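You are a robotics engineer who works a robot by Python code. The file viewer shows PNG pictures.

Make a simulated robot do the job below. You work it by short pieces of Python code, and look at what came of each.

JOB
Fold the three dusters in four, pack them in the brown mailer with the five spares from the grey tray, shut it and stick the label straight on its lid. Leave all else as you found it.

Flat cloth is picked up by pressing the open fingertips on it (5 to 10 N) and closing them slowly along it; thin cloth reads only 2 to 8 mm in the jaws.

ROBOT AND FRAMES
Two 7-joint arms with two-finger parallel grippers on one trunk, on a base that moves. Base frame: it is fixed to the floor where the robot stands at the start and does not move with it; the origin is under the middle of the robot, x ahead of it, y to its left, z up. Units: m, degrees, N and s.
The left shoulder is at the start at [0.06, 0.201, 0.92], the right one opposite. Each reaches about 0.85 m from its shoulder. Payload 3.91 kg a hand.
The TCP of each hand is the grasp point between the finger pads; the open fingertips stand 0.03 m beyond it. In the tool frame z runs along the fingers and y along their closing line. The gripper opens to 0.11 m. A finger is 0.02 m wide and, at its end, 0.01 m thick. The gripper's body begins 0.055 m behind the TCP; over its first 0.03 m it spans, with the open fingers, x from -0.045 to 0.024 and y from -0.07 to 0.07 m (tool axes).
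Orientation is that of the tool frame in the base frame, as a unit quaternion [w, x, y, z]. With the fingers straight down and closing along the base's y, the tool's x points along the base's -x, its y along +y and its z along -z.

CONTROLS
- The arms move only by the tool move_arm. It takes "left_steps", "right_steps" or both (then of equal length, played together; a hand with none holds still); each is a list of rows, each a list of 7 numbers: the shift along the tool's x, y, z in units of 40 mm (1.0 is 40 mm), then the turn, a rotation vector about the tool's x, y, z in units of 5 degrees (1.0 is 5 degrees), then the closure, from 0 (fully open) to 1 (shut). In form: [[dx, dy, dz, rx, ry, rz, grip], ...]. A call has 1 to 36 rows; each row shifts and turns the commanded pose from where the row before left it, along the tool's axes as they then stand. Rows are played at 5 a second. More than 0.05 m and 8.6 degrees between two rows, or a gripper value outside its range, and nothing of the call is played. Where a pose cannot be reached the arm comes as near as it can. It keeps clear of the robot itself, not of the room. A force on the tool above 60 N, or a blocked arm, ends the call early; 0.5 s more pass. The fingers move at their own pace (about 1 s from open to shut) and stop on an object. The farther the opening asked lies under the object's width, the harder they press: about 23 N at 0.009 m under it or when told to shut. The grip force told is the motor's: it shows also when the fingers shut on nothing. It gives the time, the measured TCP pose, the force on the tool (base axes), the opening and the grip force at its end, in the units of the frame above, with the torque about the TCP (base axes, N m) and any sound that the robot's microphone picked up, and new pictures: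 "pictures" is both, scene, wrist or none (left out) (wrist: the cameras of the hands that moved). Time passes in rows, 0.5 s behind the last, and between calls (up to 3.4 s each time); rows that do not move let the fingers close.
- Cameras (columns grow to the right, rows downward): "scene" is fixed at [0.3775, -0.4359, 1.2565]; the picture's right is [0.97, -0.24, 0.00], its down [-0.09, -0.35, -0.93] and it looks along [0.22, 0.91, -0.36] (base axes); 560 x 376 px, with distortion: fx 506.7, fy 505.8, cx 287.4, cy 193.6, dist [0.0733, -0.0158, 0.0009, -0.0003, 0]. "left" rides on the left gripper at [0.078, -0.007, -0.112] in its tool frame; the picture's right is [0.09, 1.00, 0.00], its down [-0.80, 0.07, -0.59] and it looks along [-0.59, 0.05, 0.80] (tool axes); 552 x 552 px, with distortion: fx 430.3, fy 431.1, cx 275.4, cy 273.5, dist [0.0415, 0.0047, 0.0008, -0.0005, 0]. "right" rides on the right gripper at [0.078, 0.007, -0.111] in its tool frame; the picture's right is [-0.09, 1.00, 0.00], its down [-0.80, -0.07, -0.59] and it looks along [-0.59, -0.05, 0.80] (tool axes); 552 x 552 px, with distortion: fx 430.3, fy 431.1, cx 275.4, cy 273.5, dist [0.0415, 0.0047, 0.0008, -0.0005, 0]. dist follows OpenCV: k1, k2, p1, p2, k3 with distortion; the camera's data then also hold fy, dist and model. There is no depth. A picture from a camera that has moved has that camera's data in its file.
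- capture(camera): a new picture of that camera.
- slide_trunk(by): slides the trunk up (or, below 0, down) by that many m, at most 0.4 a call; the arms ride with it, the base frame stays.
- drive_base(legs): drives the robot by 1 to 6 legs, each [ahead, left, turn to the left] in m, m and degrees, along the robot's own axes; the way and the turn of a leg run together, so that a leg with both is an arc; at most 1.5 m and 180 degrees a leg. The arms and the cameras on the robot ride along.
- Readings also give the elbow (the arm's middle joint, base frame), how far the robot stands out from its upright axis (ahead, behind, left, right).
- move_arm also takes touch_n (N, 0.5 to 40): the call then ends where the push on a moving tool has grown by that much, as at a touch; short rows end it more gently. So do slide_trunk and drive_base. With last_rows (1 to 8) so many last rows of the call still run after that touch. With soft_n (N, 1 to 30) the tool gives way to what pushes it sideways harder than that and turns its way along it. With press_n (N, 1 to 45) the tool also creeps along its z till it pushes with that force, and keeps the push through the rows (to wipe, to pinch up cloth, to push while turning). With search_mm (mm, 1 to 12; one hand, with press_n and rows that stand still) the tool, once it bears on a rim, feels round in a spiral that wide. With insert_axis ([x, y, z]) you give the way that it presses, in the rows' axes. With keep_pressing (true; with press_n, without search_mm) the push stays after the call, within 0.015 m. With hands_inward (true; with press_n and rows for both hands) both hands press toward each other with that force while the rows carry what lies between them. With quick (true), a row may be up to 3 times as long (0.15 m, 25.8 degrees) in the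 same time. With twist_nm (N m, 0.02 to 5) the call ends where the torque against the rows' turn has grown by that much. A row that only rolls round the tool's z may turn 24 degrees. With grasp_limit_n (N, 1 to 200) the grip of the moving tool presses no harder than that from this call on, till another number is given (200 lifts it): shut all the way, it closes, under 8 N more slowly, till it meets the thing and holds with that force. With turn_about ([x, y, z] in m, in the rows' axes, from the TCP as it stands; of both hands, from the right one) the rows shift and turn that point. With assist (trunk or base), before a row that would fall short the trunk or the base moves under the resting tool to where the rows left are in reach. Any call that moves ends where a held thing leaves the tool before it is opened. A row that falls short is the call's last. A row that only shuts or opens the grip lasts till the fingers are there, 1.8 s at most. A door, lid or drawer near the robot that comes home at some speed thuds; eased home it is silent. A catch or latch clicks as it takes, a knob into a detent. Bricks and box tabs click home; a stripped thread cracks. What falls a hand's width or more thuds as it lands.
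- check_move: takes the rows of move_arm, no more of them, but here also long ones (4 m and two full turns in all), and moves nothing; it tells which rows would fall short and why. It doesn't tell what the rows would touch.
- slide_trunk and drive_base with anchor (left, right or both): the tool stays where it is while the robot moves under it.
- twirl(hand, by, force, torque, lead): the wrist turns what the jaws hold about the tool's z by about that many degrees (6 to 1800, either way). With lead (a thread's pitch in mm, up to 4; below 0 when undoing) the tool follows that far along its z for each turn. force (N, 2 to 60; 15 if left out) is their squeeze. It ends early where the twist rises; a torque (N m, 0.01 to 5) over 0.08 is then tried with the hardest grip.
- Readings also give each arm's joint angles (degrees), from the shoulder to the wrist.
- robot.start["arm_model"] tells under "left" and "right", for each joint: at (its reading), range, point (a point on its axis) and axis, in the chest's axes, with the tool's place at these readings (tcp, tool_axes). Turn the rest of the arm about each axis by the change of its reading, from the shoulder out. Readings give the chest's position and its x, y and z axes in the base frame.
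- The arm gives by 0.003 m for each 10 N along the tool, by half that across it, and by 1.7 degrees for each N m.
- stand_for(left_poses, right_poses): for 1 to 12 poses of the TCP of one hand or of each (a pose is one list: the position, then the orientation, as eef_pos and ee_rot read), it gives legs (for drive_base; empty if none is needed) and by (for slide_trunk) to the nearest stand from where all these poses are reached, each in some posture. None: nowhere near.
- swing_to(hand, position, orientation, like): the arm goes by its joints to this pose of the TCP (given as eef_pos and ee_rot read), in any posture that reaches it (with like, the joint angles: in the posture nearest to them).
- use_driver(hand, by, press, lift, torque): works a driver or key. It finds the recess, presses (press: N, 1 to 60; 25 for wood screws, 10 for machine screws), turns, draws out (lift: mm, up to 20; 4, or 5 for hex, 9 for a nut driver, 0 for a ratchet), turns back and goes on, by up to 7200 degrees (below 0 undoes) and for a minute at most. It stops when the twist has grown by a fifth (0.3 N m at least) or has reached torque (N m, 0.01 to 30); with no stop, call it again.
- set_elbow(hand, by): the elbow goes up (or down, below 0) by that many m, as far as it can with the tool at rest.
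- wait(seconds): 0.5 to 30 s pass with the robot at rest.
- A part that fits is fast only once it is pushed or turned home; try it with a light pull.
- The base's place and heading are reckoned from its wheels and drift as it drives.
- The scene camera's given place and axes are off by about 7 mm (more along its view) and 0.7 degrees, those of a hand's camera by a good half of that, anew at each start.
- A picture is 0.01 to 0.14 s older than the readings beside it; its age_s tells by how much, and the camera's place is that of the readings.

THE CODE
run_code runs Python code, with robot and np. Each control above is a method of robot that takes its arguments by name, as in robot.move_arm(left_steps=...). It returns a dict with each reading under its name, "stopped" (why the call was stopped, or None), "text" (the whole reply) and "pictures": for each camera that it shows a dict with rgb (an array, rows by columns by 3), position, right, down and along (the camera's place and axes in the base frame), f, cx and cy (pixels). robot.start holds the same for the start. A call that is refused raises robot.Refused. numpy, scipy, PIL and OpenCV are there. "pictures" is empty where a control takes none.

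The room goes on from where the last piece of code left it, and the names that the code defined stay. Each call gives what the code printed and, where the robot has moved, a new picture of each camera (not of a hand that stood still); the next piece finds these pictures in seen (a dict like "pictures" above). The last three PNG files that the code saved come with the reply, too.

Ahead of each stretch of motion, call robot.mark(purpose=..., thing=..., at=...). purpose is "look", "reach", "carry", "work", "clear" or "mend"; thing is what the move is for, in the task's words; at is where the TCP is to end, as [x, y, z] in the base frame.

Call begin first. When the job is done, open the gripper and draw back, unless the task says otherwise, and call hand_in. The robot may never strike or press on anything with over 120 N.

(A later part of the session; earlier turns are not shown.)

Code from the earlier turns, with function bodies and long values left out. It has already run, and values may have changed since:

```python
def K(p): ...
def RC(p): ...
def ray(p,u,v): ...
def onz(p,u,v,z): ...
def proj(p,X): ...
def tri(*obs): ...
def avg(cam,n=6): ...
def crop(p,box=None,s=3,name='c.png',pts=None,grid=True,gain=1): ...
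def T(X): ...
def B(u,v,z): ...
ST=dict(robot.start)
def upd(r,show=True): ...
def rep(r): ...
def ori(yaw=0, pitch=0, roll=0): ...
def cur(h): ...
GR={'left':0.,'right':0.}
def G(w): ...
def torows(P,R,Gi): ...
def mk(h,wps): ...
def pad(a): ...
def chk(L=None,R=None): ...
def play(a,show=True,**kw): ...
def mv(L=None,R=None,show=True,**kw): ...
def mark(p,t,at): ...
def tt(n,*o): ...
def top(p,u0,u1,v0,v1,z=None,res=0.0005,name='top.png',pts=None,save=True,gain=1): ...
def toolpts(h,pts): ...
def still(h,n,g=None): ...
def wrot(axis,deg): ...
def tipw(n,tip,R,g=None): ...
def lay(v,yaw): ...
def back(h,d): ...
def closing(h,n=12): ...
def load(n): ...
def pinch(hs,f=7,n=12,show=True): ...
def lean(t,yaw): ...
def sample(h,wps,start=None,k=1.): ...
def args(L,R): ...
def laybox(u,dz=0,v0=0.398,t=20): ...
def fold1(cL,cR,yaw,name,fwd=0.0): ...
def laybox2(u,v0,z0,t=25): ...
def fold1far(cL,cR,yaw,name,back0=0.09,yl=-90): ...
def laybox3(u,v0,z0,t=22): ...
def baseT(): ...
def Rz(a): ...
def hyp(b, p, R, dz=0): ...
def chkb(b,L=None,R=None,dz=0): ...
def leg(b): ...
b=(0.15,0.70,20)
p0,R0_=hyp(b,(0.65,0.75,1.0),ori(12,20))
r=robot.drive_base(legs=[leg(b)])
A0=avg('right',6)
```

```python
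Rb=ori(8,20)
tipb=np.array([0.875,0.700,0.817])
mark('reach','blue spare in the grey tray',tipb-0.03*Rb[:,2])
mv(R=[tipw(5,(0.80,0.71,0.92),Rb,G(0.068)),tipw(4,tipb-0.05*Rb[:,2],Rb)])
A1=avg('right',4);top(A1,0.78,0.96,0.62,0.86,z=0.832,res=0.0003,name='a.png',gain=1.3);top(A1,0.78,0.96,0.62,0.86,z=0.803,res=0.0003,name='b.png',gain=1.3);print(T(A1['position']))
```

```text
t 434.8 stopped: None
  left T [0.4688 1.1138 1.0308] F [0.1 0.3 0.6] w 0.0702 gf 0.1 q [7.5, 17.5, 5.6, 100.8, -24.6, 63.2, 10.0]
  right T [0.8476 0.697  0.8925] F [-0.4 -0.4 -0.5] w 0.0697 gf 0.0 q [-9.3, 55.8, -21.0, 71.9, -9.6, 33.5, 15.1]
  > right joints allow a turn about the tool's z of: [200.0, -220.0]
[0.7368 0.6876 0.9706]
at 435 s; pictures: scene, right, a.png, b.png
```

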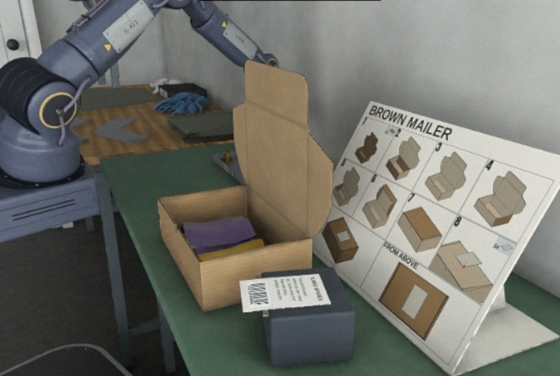

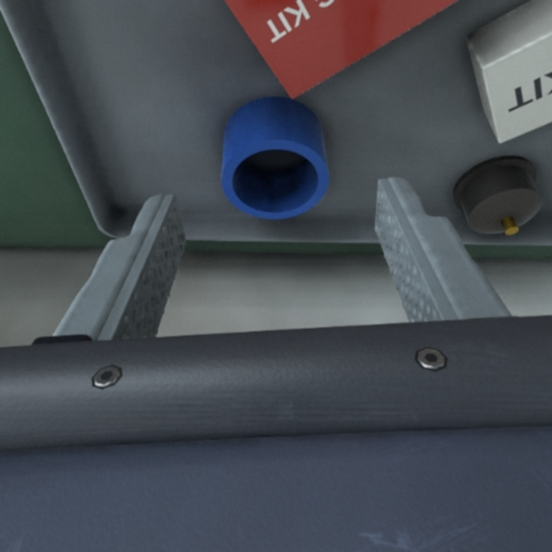

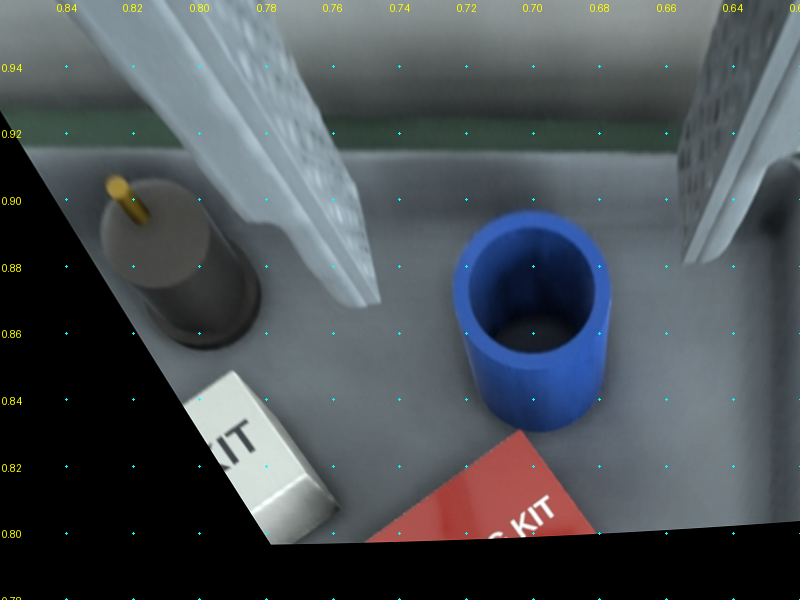

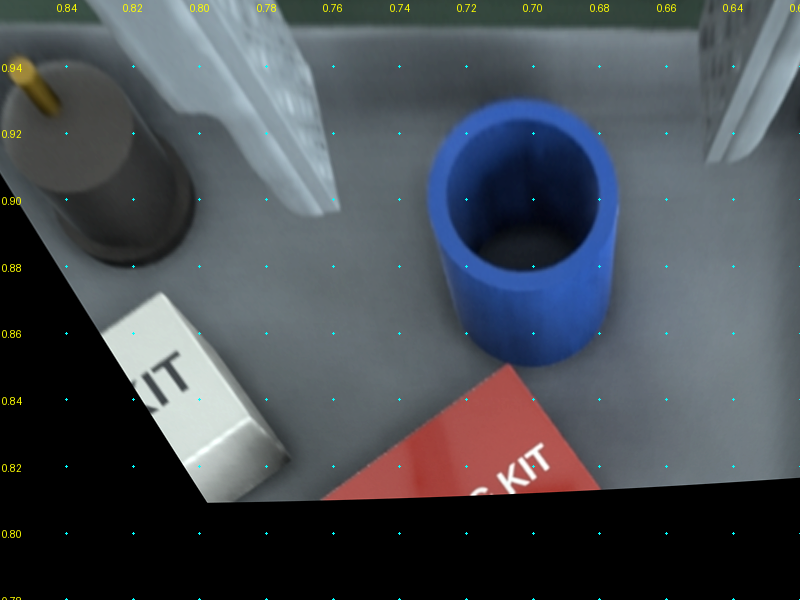

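```python
tipb=np.array([0.875,0.7005,0.818])
mv(R=[tipw(4,tipb,Rb,G(0.062))],show=False)
r=play({'right_steps':still('right',1,G(0.035))},grasp_limit_n=12)
if 0.04<ST['right_gripper_width']<0.052:
    Rp=ori(0,20)
    mark('carry','blue spare into the mailer',(0.586,0.207,0.847))
    mv(R=[tipw(3,(0.855,0.697,0.885),Rb),tipw(6,(0.63,0.63,0.94),Rp),tipw(4,(0.545,0.49,0.945),Rp),tipw(6,(0.55,0.25,0.94),Rp),tipw(3,(0.562,0.209,0.91),Rp)])
    A2=avg('right',4);top(A2,0.46,0.68,0.10,0.34,z=0.804,res=0.0003,name='a.png',gain=1.5);top(A2,0.46,0.68,0.10,0.34,z=0.884,res=0.0003,name='b.png',gain=1.3);print(T(A2['position']))
```

```text
t 437.7 stopped: None
  left T [0.4688 1.1137 1.0308] F [0.2 0.2 0.6] w 0.0702 gf 0.1 q [7.5, 17.5, 5.6, 100.8, -24.6, 63.2, 10.0]
  right T [0.865  0.6984 0.8464] F [-0.5 -0.4 -0.4] w 0.0455 gf 11.9 q [-6.4, 63.0, -20.4, 66.1, -9.1, 31.7, 15.1]
  > right joints allow a turn about the tool's z of: [190.0, -210.0]
t 443.6 stopped: None
  left T [0.4687 1.1127 1.0312] F [0.4 0.2 0.2] w 0.0702 gf 0.0 q [7.5, 17.8, 5.6, 100.6, -24.6, 63.1, 10.0]
  right T [0.552  0.2088 0.9373] F [-0.6 -0.2 -0.5] w 0.0455 gf 10.8 q [-46.1, -53.9, -83.1, 106.4, -69.9, 57.1, -5.2]
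  > right joints allow a turn about the tool's z of: [230.0, -170.0]
[0.4409 0.2157 1.0153]
at 444 s; pictures: scene, right, a.png, b.png
```

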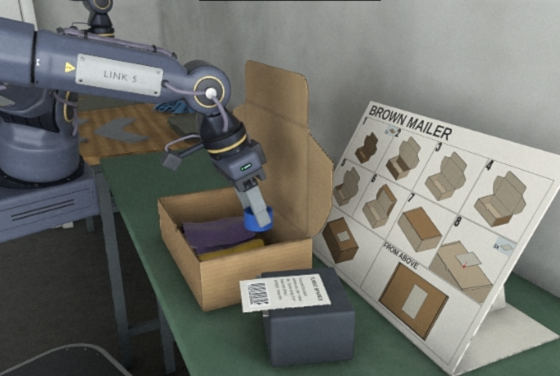

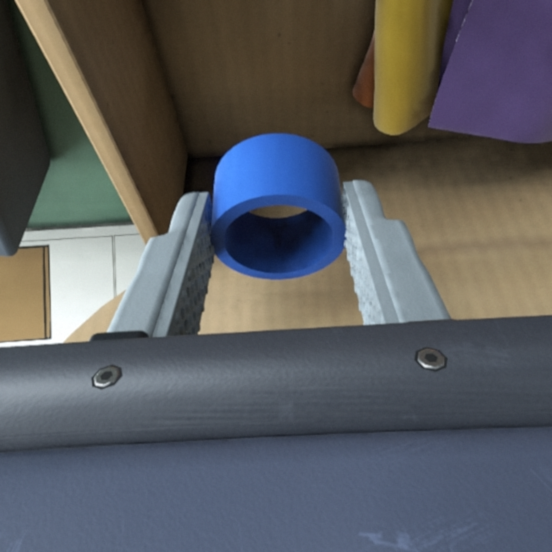

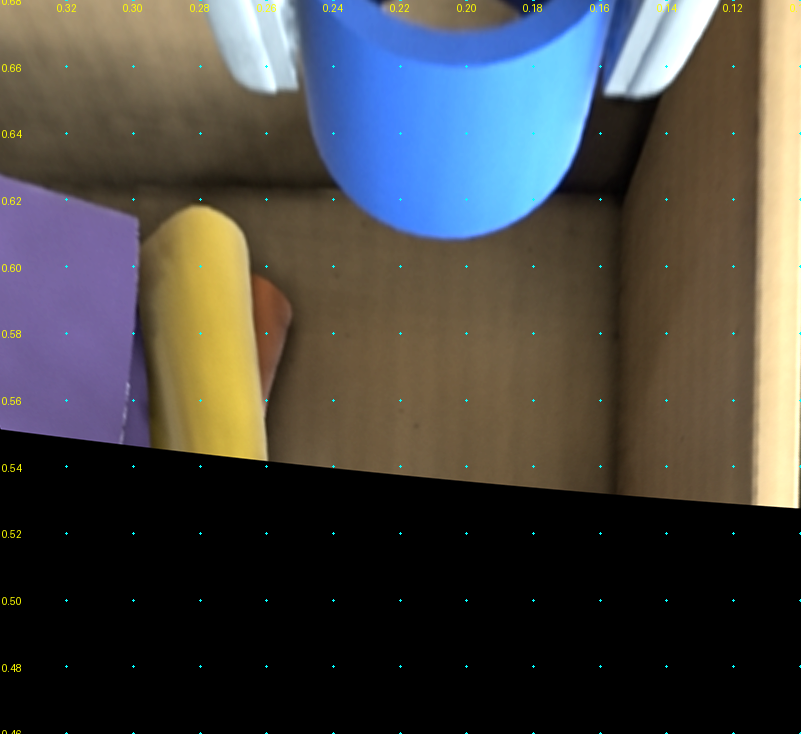

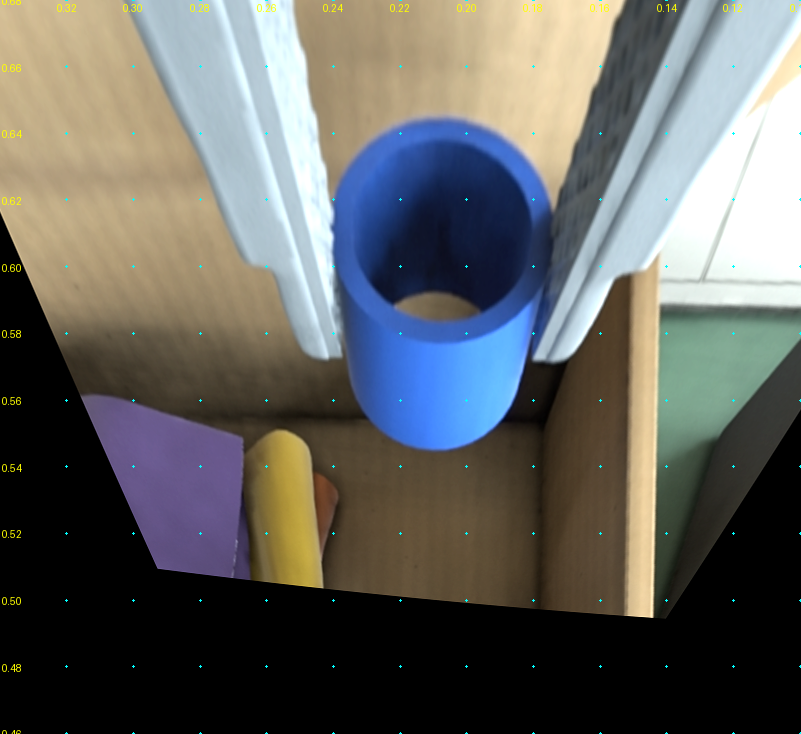

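```python
tp=np.array([0.597,0.2045,0.8195])
mv(R=[tipw(4,(0.588,0.205,0.845),Rp),tipw(3,tp,Rp)])
A3=robot.capture(camera='right')['pictures']['right'];crop(A3,None,1.5,'c.png',gain=1.4)
F=T(ST['right_force'])
if np.linalg.norm(F)<5:
    mark('clear','blue spare',(0.55,0.21,0.95))
    play({'right_steps':still('right',1,G(0.053))},show=False)
    Rs_=ori(10,24);tips=np.array([0.7345,0.851,0.8195])
    mark('reach','brass spare in the grey tray',tips-0.03*Rs_[:,2])
    mv(R=[tipw(3,(0.578,0.205,0.875),Rp),tipw(3,(0.553,0.25,0.925),Rp),tipw(6,(0.55,0.50,0.935),ori(3,22),G(0.045)),tipw(7,(0.66,0.78,0.915),Rs_,G(0.032)),tipw(4,tips-0.05*Rs_[:,2],Rs_)])
    A4=avg('right',4);top(A4,0.68,0.86,0.76,0.92,z=0.83,res=0.0002,name='a.png',gain=1.3);top(A4,0.68,0.86,0.76,0.92,z=0.803,res=0.0002,name='b.png',gain=1.3);print(T(A4['position']))
```

```text
t 445.4 stopped: None
  left T [0.4688 1.1125 1.0313] F [0.2 0.4 0.1] w 0.0702 gf 0.1 q [7.5, 17.8, 5.6, 100.5, -24.6, 63.3, 10.0]
  right T [0.5865 0.2042 0.8478] F [-0.4 -0.4 -0.3] w 0.0455 gf 11.0 q [-58.1, -61.1, -97.4, 101.5, -81.4, 50.1, -0.7]
  > right joints allow a turn about the tool's z of: [210.0, -170.0]
t 452.4 stopped: None
  left T [0.4686 1.1142 1.0307] F [0.2 0.2 0.2] w 0.0702 gf 0.0 q [7.5, 17.6, 5.6, 100.8, -24.6, 63.2, 10.0]
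  right T [0.7013 0.8445 0.8947] F [-0.6 -0.1 -0.5] w 0.0324 gf 0.0 q [-37.8, 56.6, -26.3, 91.7, -23.4, 22.7, 50.9]
  > right joints allow a turn about the tool's z of: [190.0, -250.0]
[0.5856 0.8303 0.9646]
at 452 s; pictures: scene, right, c.png, a.png, b.png
```

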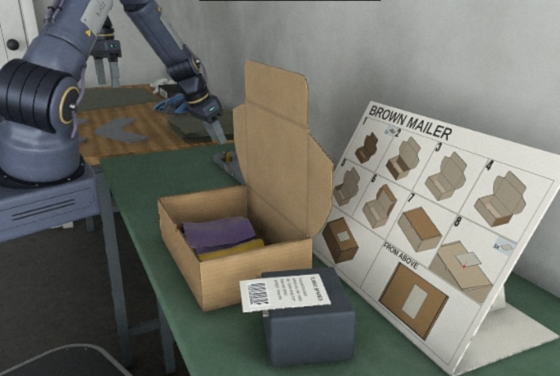

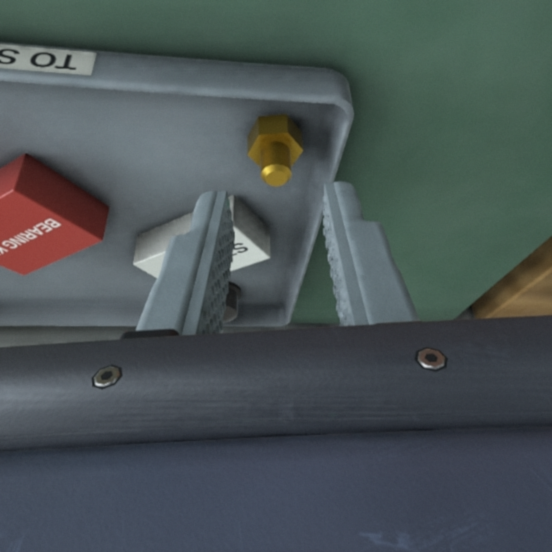

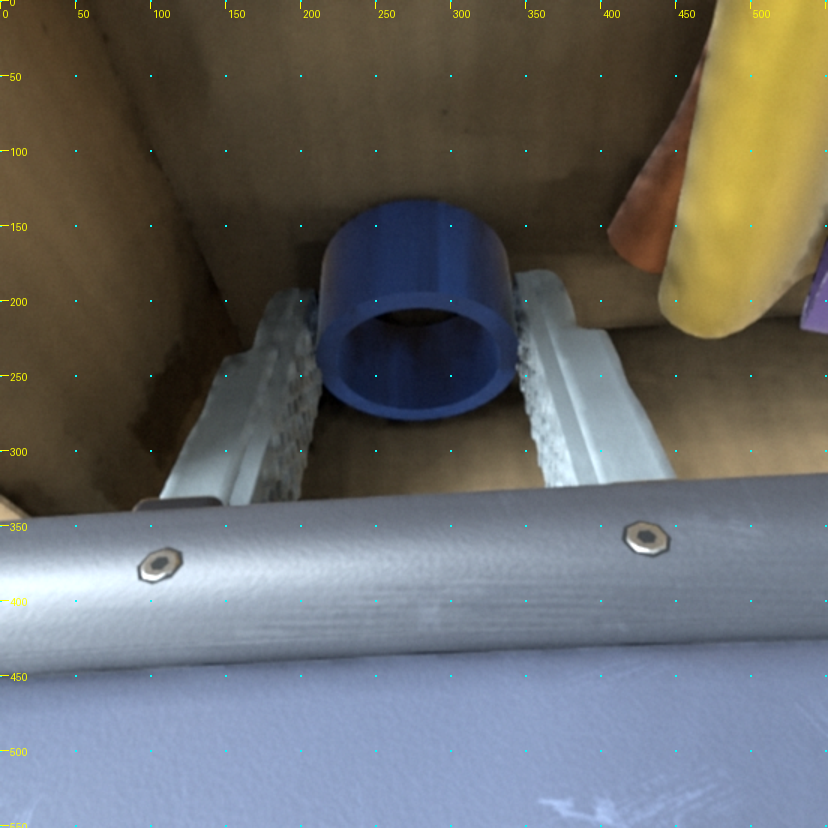

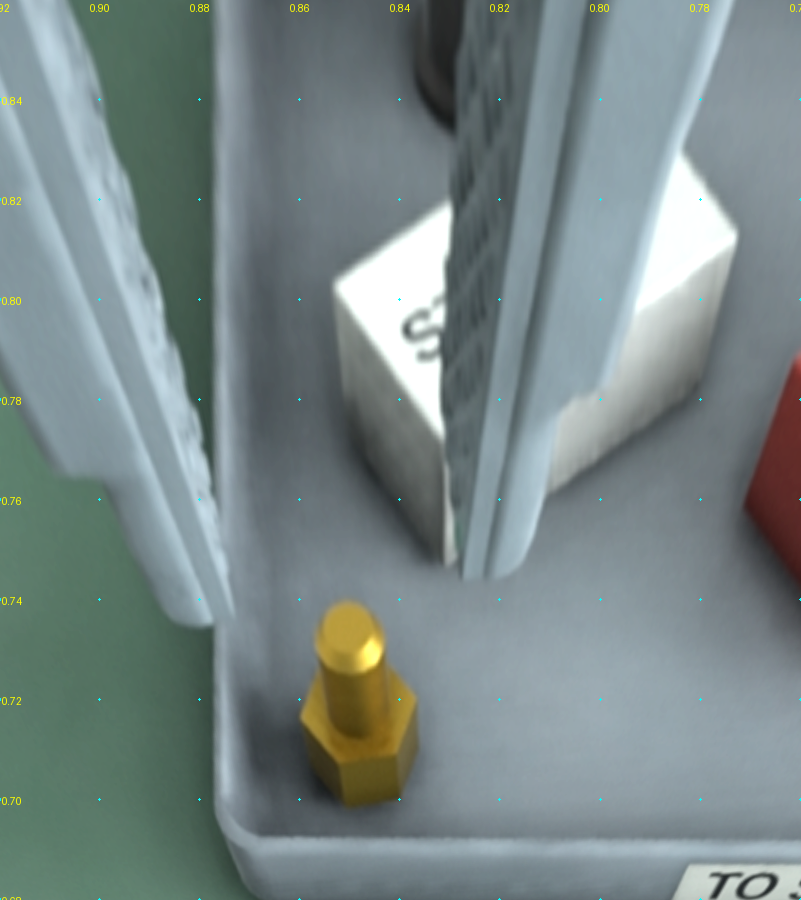

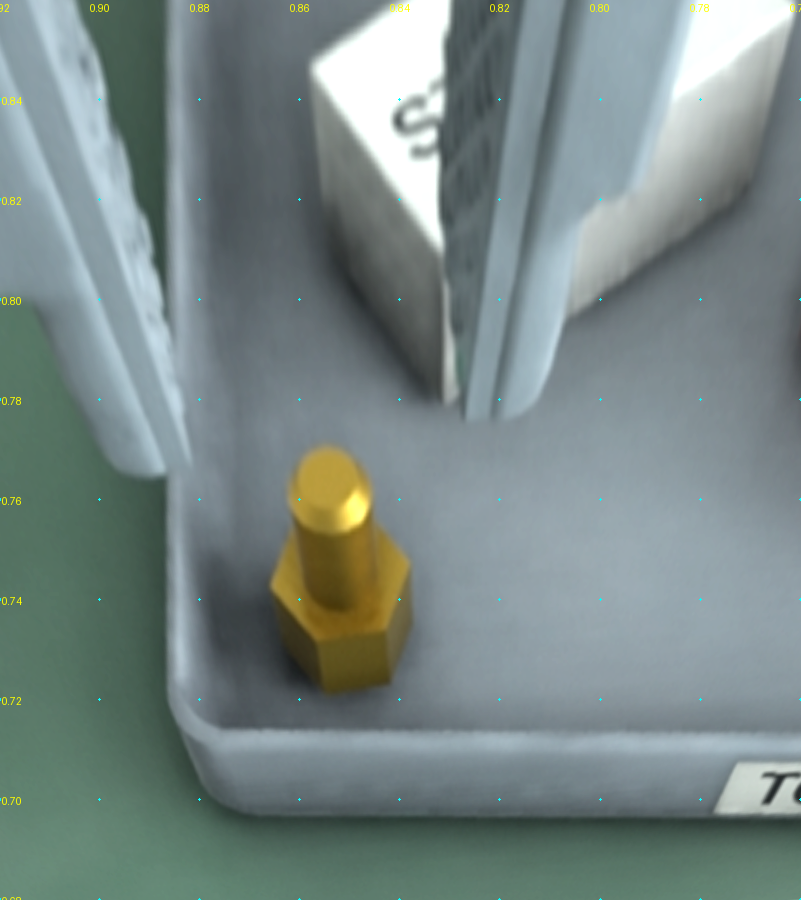

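```python
tips=np.array([0.7355,0.8508,0.8200])
mv(R=[tipw(2,tips-0.025*Rs_[:,2],Rs_,G(0.025)),tipw(3,tips,Rs_)],show=False)
r=play({'right_steps':still('right',1,G(0.004))},grasp_limit_n=15)
if 0.008<ST['right_gripper_width']<0.016:
    Rp=ori(0,24)
    mark('carry','brass spare into the mailer',(0.596,0.249,0.848))
    mv(R=[tipw(3,(0.722,0.845,0.875),Rs_),tipw(5,(0.60,0.68,0.93),Rp),tipw(4,(0.55,0.50,0.935),Rp),tipw(5,(0.555,0.29,0.925),Rp),tipw(3,(0.585,0.25,0.875),Rp)])
    A5=avg('right',4);top(A5,0.50,0.68,0.13,0.33,z=0.804,res=0.00025,name='a.png',gain=1.5);top(A5,0.50,0.68,0.13,0.33,z=0.833,res=0.00025,name='b.png',gain=1.5);print(T(A5['position']))
```

```text
t 455.0 stopped: None
  left T [0.4685 1.1143 1.0306] F [0.3 0.3 0.2] w 0.0702 gf 0.0 q [7.5, 17.6, 5.6, 100.8, -24.6, 63.2, 10.0]
  right T [0.7233 0.8493 0.8475] F [-0.8 -0.8  2.3] w 0.0132 gf 13.5 q [-34.0, 64.4, -26.0, 85.9, -22.8, 20.1, 50.9]
  > right joints allow a turn about the tool's z of: [190.0, -250.0]
t 460.9 stopped: None
  left T [0.469  1.1128 1.031 ] F [0.2 0.2 0.5] w 0.0702 gf 0.1 q [7.5, 17.8, 5.6, 100.6, -24.6, 63.2, 10.0]
  right T [0.5744 0.249  0.9007] F [-0.4 -0.  -0.7] w 0.0132 gf 13.4 q [-74.5, -20.9, -138.2, 113.1, -5.4, 17.1, -50.0]
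  > right joints allow a turn about the tool's z of: [230.0, -170.0]
[0.458  0.2557 0.9707]
at 461 s; pictures: scene, right, a.png, b.png
```

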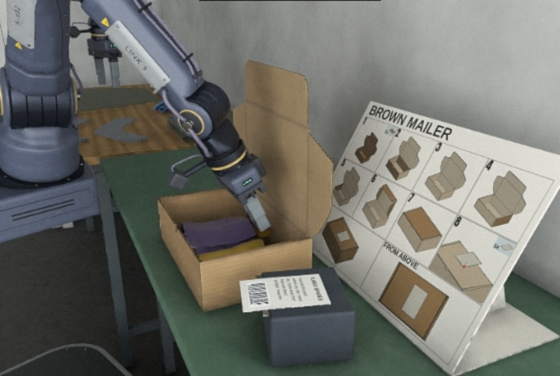

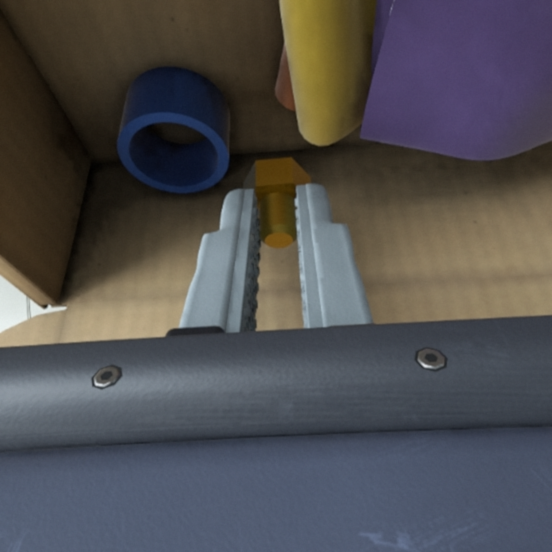

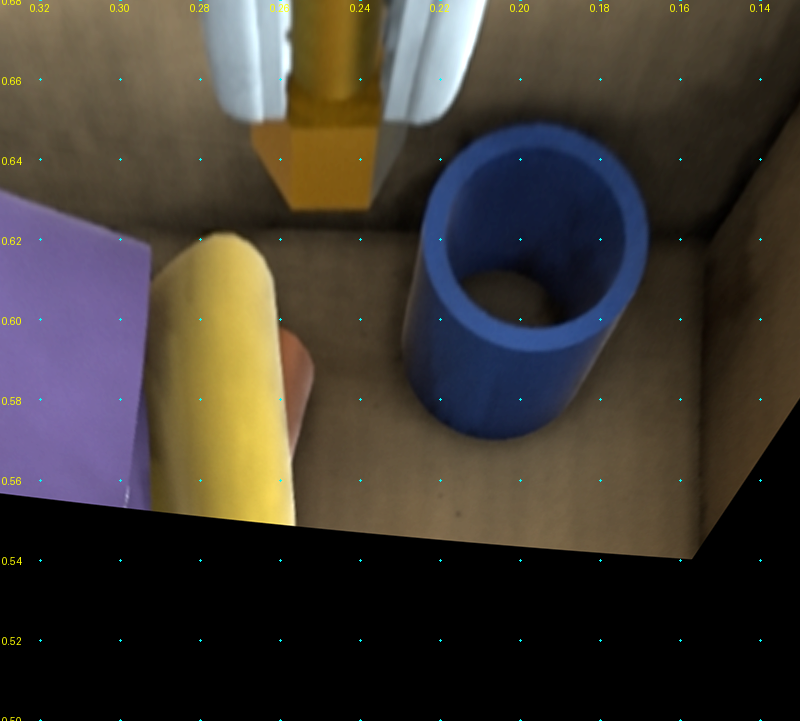

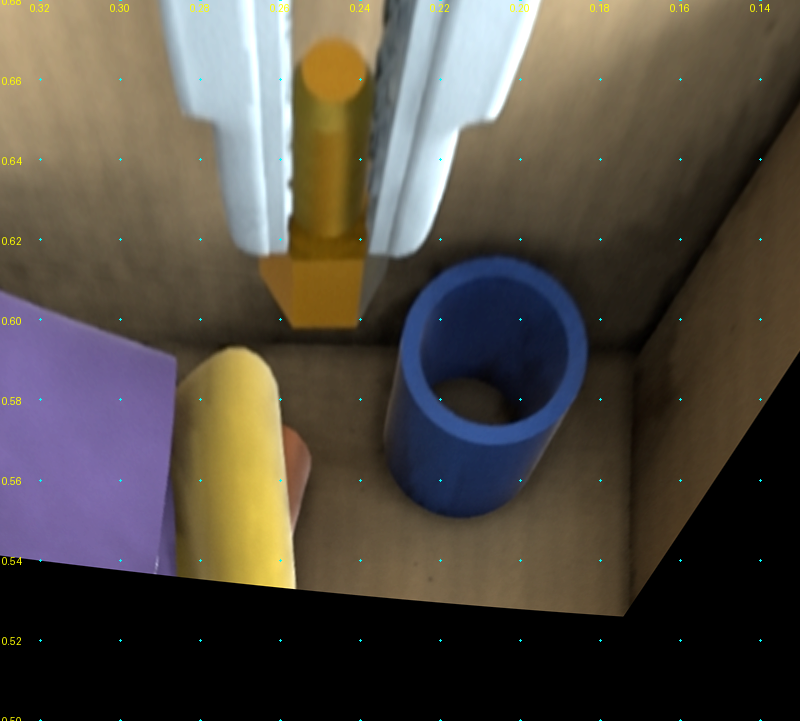

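```python
tp=np.array([0.6075,0.2495,0.8215])
mv(R=[tipw(2,(0.600,0.2497,0.852),Rp),tipw(3,tp,Rp)])
A6=robot.capture(camera='right')['pictures']['right'];crop(A6,None,1.5,'c.png',gain=1.4)
F=T(ST['right_force'])
if np.linalg.norm(F)<6:
    mark('clear','brass spare',(0.55,0.3,0.95))
    play({'right_steps':still('right',1,G(0.019))},show=False)
    Rk=ori(6,18);tipk=np.array([0.900,0.8205,0.812])
    mark('reach','black spare in the grey tray',tipk-0.03*Rk[:,2])
    mv(R=[tipw(3,(0.592,0.2495,0.875),Rp),tipw(3,(0.558,0.30,0.925),Rp),tipw(5,(0.555,0.51,0.935),ori(3,22),G(0.04)),tipw(8,(0.80,0.78,0.915),Rk,G(0.056)),tipw(4,tipk-0.055*Rk[:,2],Rk)])
    A7=avg('right',4);top(A7,0.80,0.96,0.73,0.90,z=0.823,res=0.0002,name='a.png',gain=1.3);top(A7,0.80,0.96,0.73,0.90,z=0.803,res=0.0002,name='b.png',gain=1.3);print(T(A7['position']))
```

```text
t 462.2 stopped: None
  left T [0.4692 1.1127 1.031 ] F [0.1 0.2 0.5] w 0.0702 gf 0.0 q [7.5, 17.8, 5.6, 100.6, -24.6, 63.2, 10.0]
  right T [0.596  0.2496 0.8491] F [-0.6 -0.6 -0.7] w 0.0132 gf 13.6 q [-84.5, -30.1, -145.9, 109.8, -22.8, 11.2, -33.9]
  > right joints allow a turn about the tool's z of: [210.0, -180.0]
t 469.4 stopped: None
  left T [0.4686 1.1139 1.0308] F [0.2 0.1 0.3] w 0.0702 gf 0.1 q [7.5, 17.5, 5.6, 100.9, -24.6, 63.2, 10.0]
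  right T [0.8741 0.8179 0.8956] F [-0.5 -0.4 -0.6] w 0.0552 gf 0.2 q [-4.0, 70.9, 10.7, 43.9, -43.8, 56.5, 38.7]
  > right joints allow a turn about the tool's z of: [150.0, -210.0]
[0.7653 0.814  0.977 ]
at 469 s; pictures: scene, right, c.png, a.png, b.png
```

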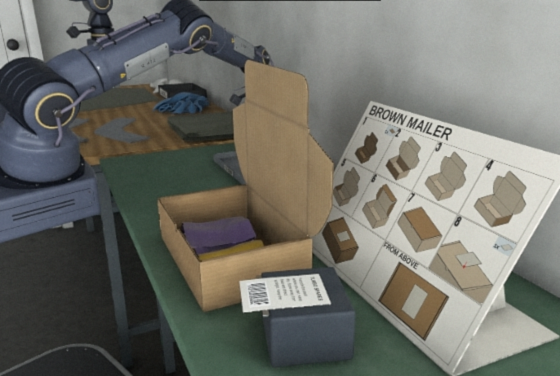

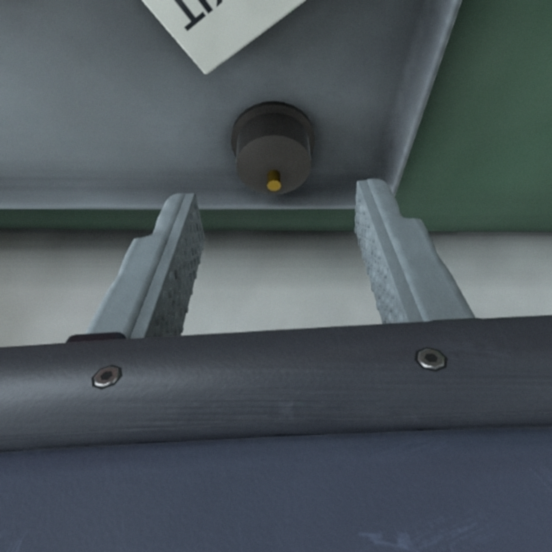

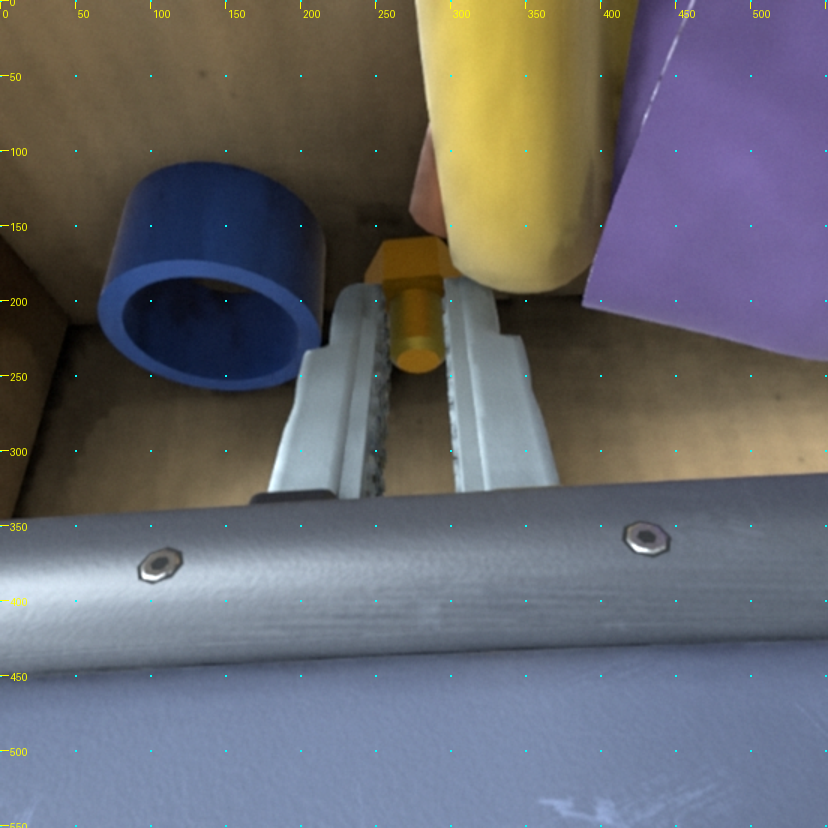

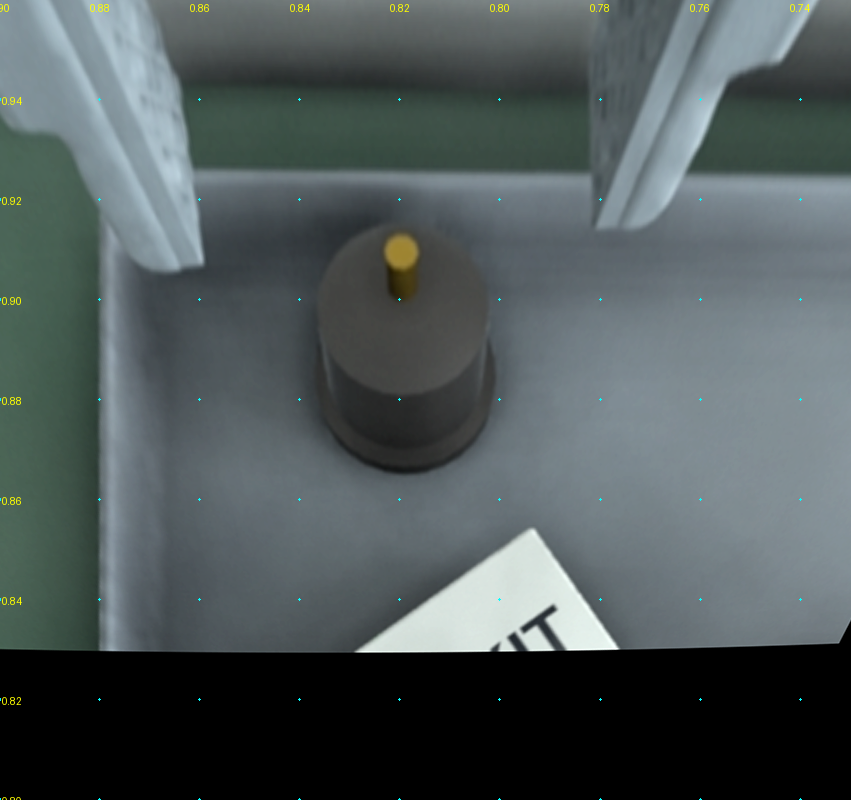

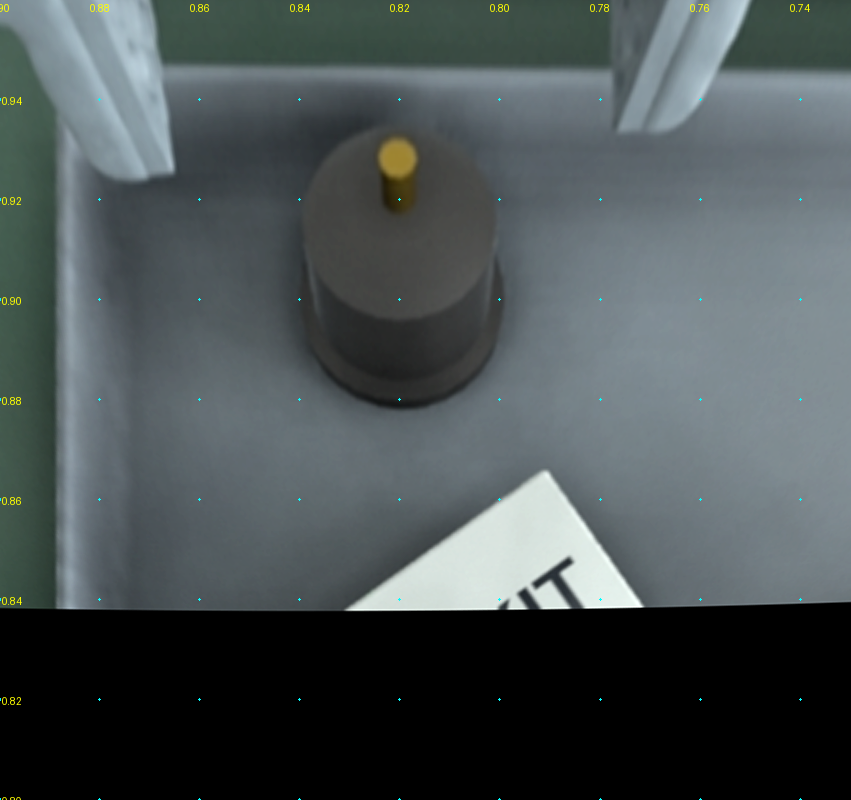

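```python
tipk=np.array([0.8995,0.8195,0.8115])
mv(R=[tipw(2,tipk-0.027*Rk[:,2],Rk,G(0.05)),tipw(3,tipk,Rk)],show=False)
r=play({'right_steps':still('right',1,G(0.024))},grasp_limit_n=12)
if 0.028<ST['right_gripper_width']<0.04:
    Rp=ori(0,18)
    mark('carry','black spare into the mailer',(0.543,0.221,0.842))
    mv(R=[tipw(3,(0.88,0.812,0.875),Rk),tipw(7,(0.63,0.65,0.93),Rp),tipw(4,(0.545,0.49,0.935),Rp),tipw(5,(0.535,0.26,0.925),Rp),tipw(3,(0.538,0.221,0.875),Rp)])
    A8=avg('right',4);top(A8,0.46,0.68,0.13,0.33,z=0.804,res=0.00025,name='a.png',gain=1.5);print(T(A8['position']))
```

```text
t 472.2 stopped: None
  left T [0.4686 1.1139 1.0308] F [0.3 0.1 0.2] w 0.0702 gf 0.1 q [7.5, 17.4, 5.6, 100.9, -24.6, 63.2, 10.0]
  right T [0.8902 0.8184 0.8404] F [-0.7 -0.4  0.1] w 0.0332 gf 11.0 q [-2.3, 79.3, 10.4, 35.7, -43.3, 54.5, 35.3]
  > right joints allow a turn about the tool's z of: [140.0, -210.0]
t 478.2 stopped: None
  left T [0.469  1.1129 1.0311] F [0.3 0.4 0.1] w 0.0702 gf 0.0 q [7.5, 17.7, 5.6, 100.6, -24.6, 63.3, 10.0]
  right T [0.528  0.2217 0.9059] F [-0.3 -0.3 -1.1] w 0.0331 gf 10.3 q [35.7, 20.7, -49.7, 111.3, 51.4, 35.9, -101.0]
  > right joints allow a turn about the tool's z of: [290.0, -140.0]
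[0.4203 0.2288 0.9884]
at 478 s; pictures: scene, right, a.png
```

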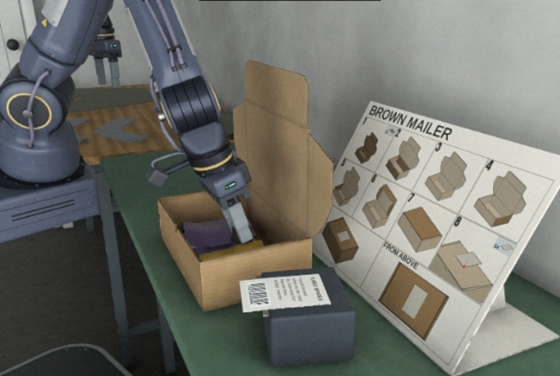

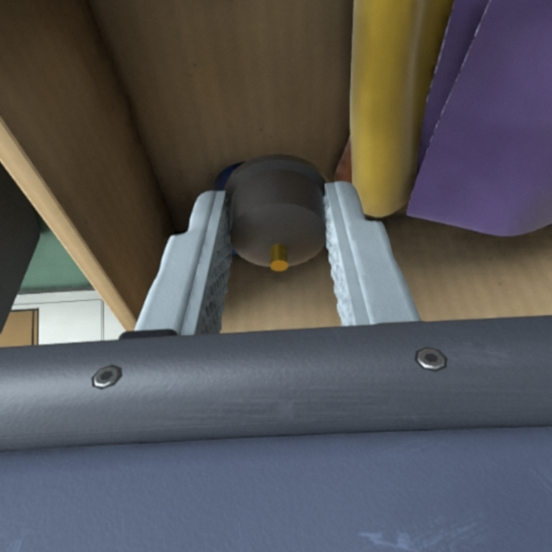

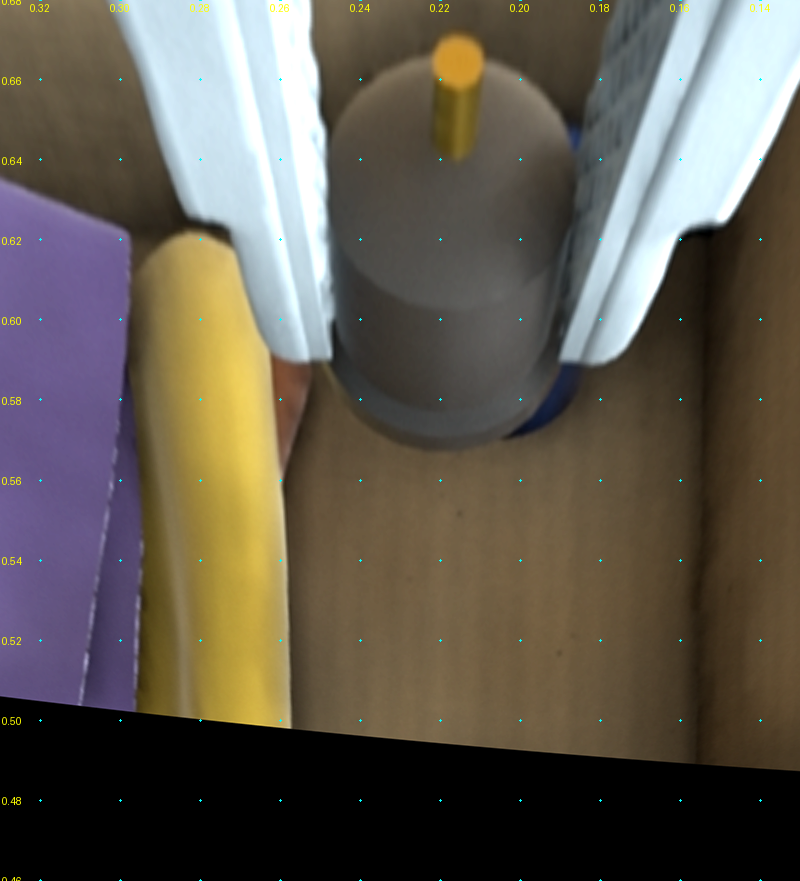

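```python
tp=np.array([0.5512,0.2215,0.8130])
mv(R=[tipw(2,(0.545,0.2213,0.845),Rp),tipw(3,tp,Rp)])
A9=robot.capture(camera='right')['pictures']['right'];crop(A9,None,1.5,'c.png',gain=1.4)
F=T(ST['right_force'])
if np.linalg.norm(F)<6:
    mark('clear','black spare',(0.53,0.27,0.95))
    play({'right_steps':still('right',1,G(0.042))},show=False)
    Rr=ori(-53.3,0);tipr=np.array([0.795,0.718,0.811])
    mark('reach','red carton in the grey tray',tipr-0.03*Rr[:,2])
    mv(R=[tipw(3,(0.538,0.2215,0.872),Rp),tipw(3,(0.525,0.28,0.925),ori(-8,15)),tipw(5,(0.53,0.52,0.935),ori(-28,8),G(0.055)),tipw(7,(0.75,0.70,0.915),Rr,G(0.068)),tipw(3,tipr+[0,0,0.065],Rr)])
    A10=avg('right',4);top(A10,0.72,0.90,0.63,0.87,z=0.826,res=0.00022,name='a.png',gain=1.2);print(T(A10['position']))
```

```text
t 479.7 stopped: None
  left T [0.469  1.1127 1.0311] F [0.3 0.3 0.1] w 0.0702 gf 0.1 q [7.5, 17.7, 5.6, 100.7, -24.6, 63.2, 10.0]
  right T [0.542  0.221  0.8417] F [-0.4 -0.1 -1. ] w 0.0331 gf 10.7 q [44.9, 31.2, -40.1, 109.2, 67.6, 32.6, -114.6]
  > right joints allow a turn about the tool's z of: [290.0, -170.0]
t 486.4 stopped: None
  left T [0.4687 1.1138 1.0308] F [0.2 0.2 0.1] w 0.0702 gf 0.0 q [7.5, 17.5, 5.6, 100.8, -24.6, 63.2, 10.0]
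  right T [0.7967 0.7169 0.9053] F [-0.5 -0.2 -0.5] w 0.0671 gf 0.2 q [-5.8, 56.9, -9.6, 63.3, -14.0, 60.8, 80.3]
  > right joints allow a turn about the tool's z of: [120.0, -270.0]
[0.756  0.7843 1.0165]
at 486 s; pictures: scene, right, c.png, a.png
```

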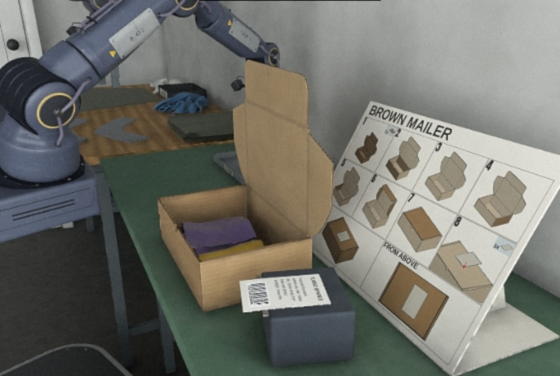

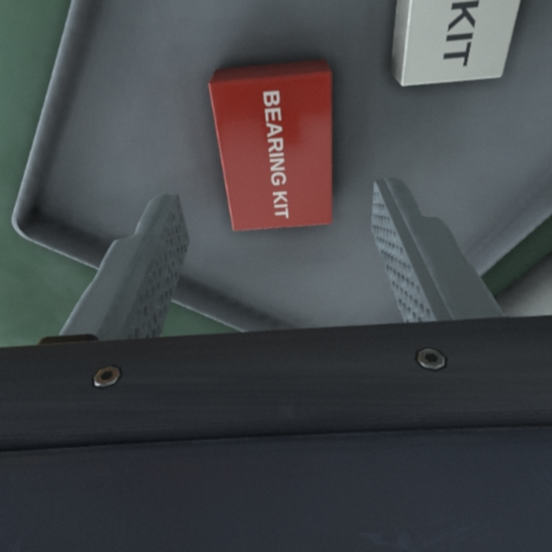

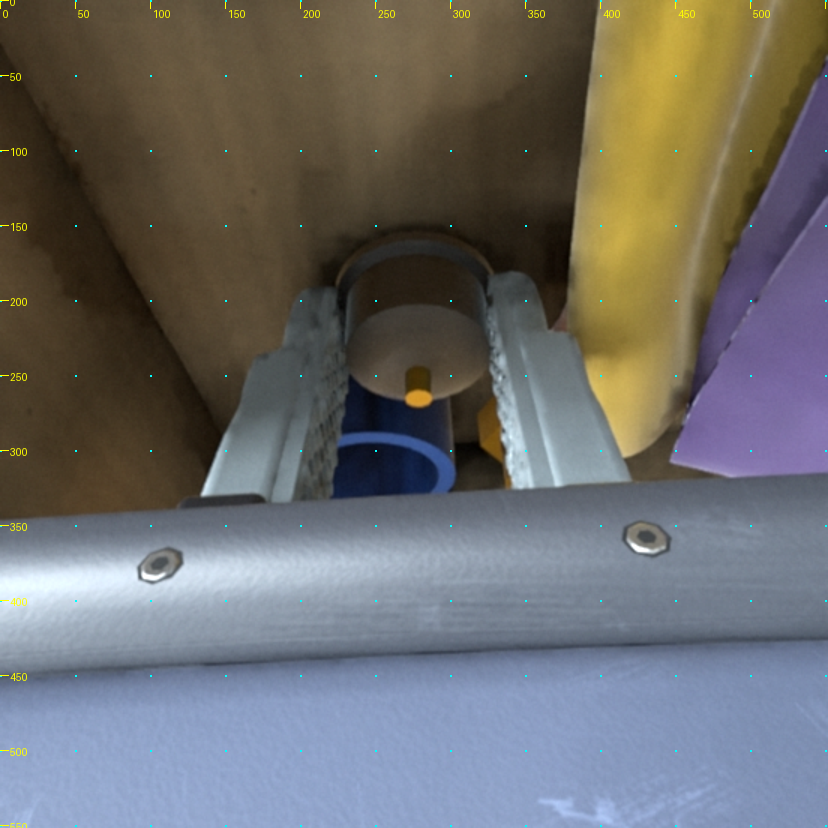

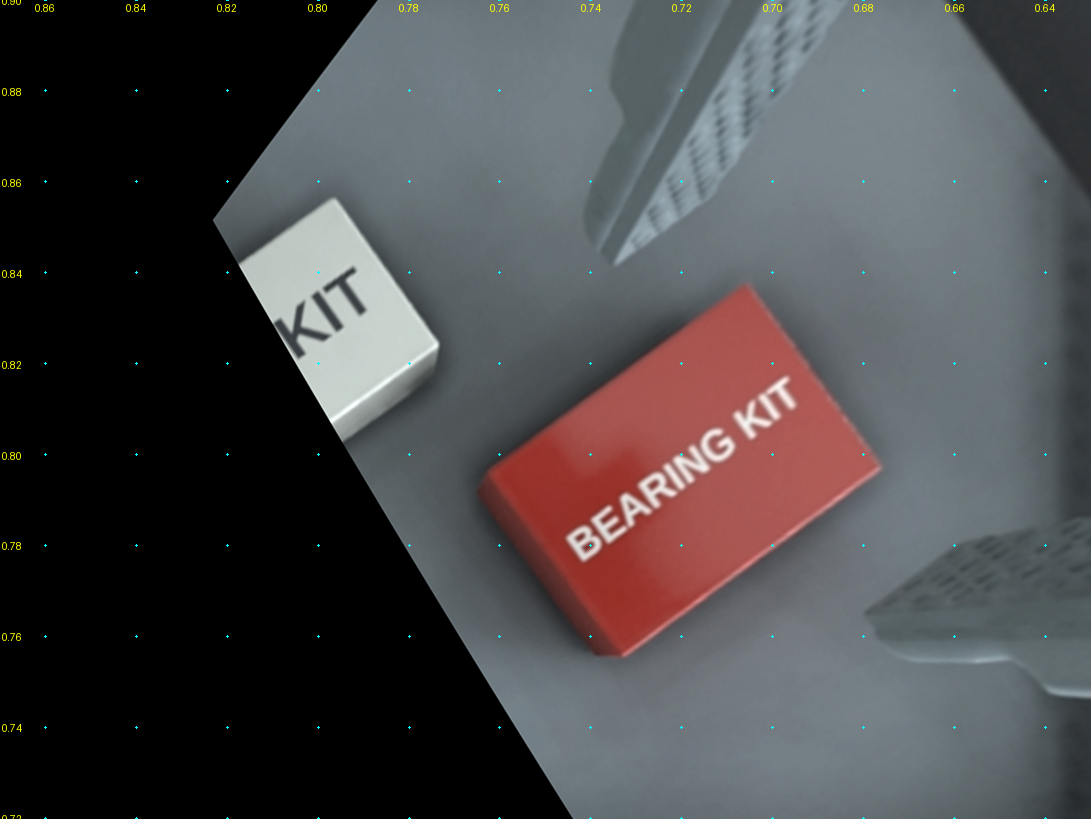

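```python
Rr=ori(-53.8,0);tipr=np.array([0.7962,0.719,0.8115])
mv(R=[tipw(2,tipr+[0,0,0.03],Rr,G(0.064)),tipw(3,tipr,Rr)],show=False)
r=play({'right_steps':still('right',1,G(0.04))},grasp_limit_n=7)
if 0.044<ST['right_gripper_width']<0.054:
    Rp=ori(-90,0)
    mark('carry','red carton into the mailer',(0.496,0.207,0.843))
    mv(R=[tipw(3,(0.785,0.712,0.87),Rr),tipw(6,(0.57,0.62,0.925),ori(-68)),tipw(4,(0.505,0.47,0.93),ori(-80)),tipw(5,(0.497,0.245,0.925),Rp),tipw(2,(0.497,0.208,0.90),Rp)])
    A11=avg('right',4);top(A11,0.42,0.66,0.10,0.33,z=0.804,res=0.00025,name='a.png',gain=1.5);top(A11,0.42,0.66,0.10,0.33,z=0.884,res=0.00025,name='b.png',gain=1.5);print(T(A11['position']))
```

```text
t 489.4 stopped: None
  left T [0.4688 1.1138 1.0308] F [0.1 0.2 0. ] w 0.0702 gf 0.0 q [7.5, 17.5, 5.6, 100.8, -24.6, 63.2, 10.0]
  right T [0.7964 0.7189 0.8422] F [-0.6 -0.3 -0.4] w 0.0497 gf 6.1 q [-3.9, 63.3, -10.1, 62.9, -13.6, 54.6, 80.8]
  > right joints allow a turn about the tool's z of: [120.0, -270.0]
t 494.6 stopped: None
  left T [0.469  1.1128 1.0311] F [0.2 0.2 0.3] w 0.0702 gf 0.1 q [7.5, 17.7, 5.6, 100.6, -24.6, 63.3, 10.0]
  right T [0.4986 0.2062 0.9289] F [-0.4 -0.3 -1.2] w 0.0497 gf 6.2 q [33.2, 19.4, -49.3, 103.5, 15.2, 44.6, 21.7]
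  > right joints allow a turn about the tool's z of: [190.0, -210.0]
[0.506  0.2841 1.0407]
at 495 s; pictures: scene, right, a.png, b.png
```

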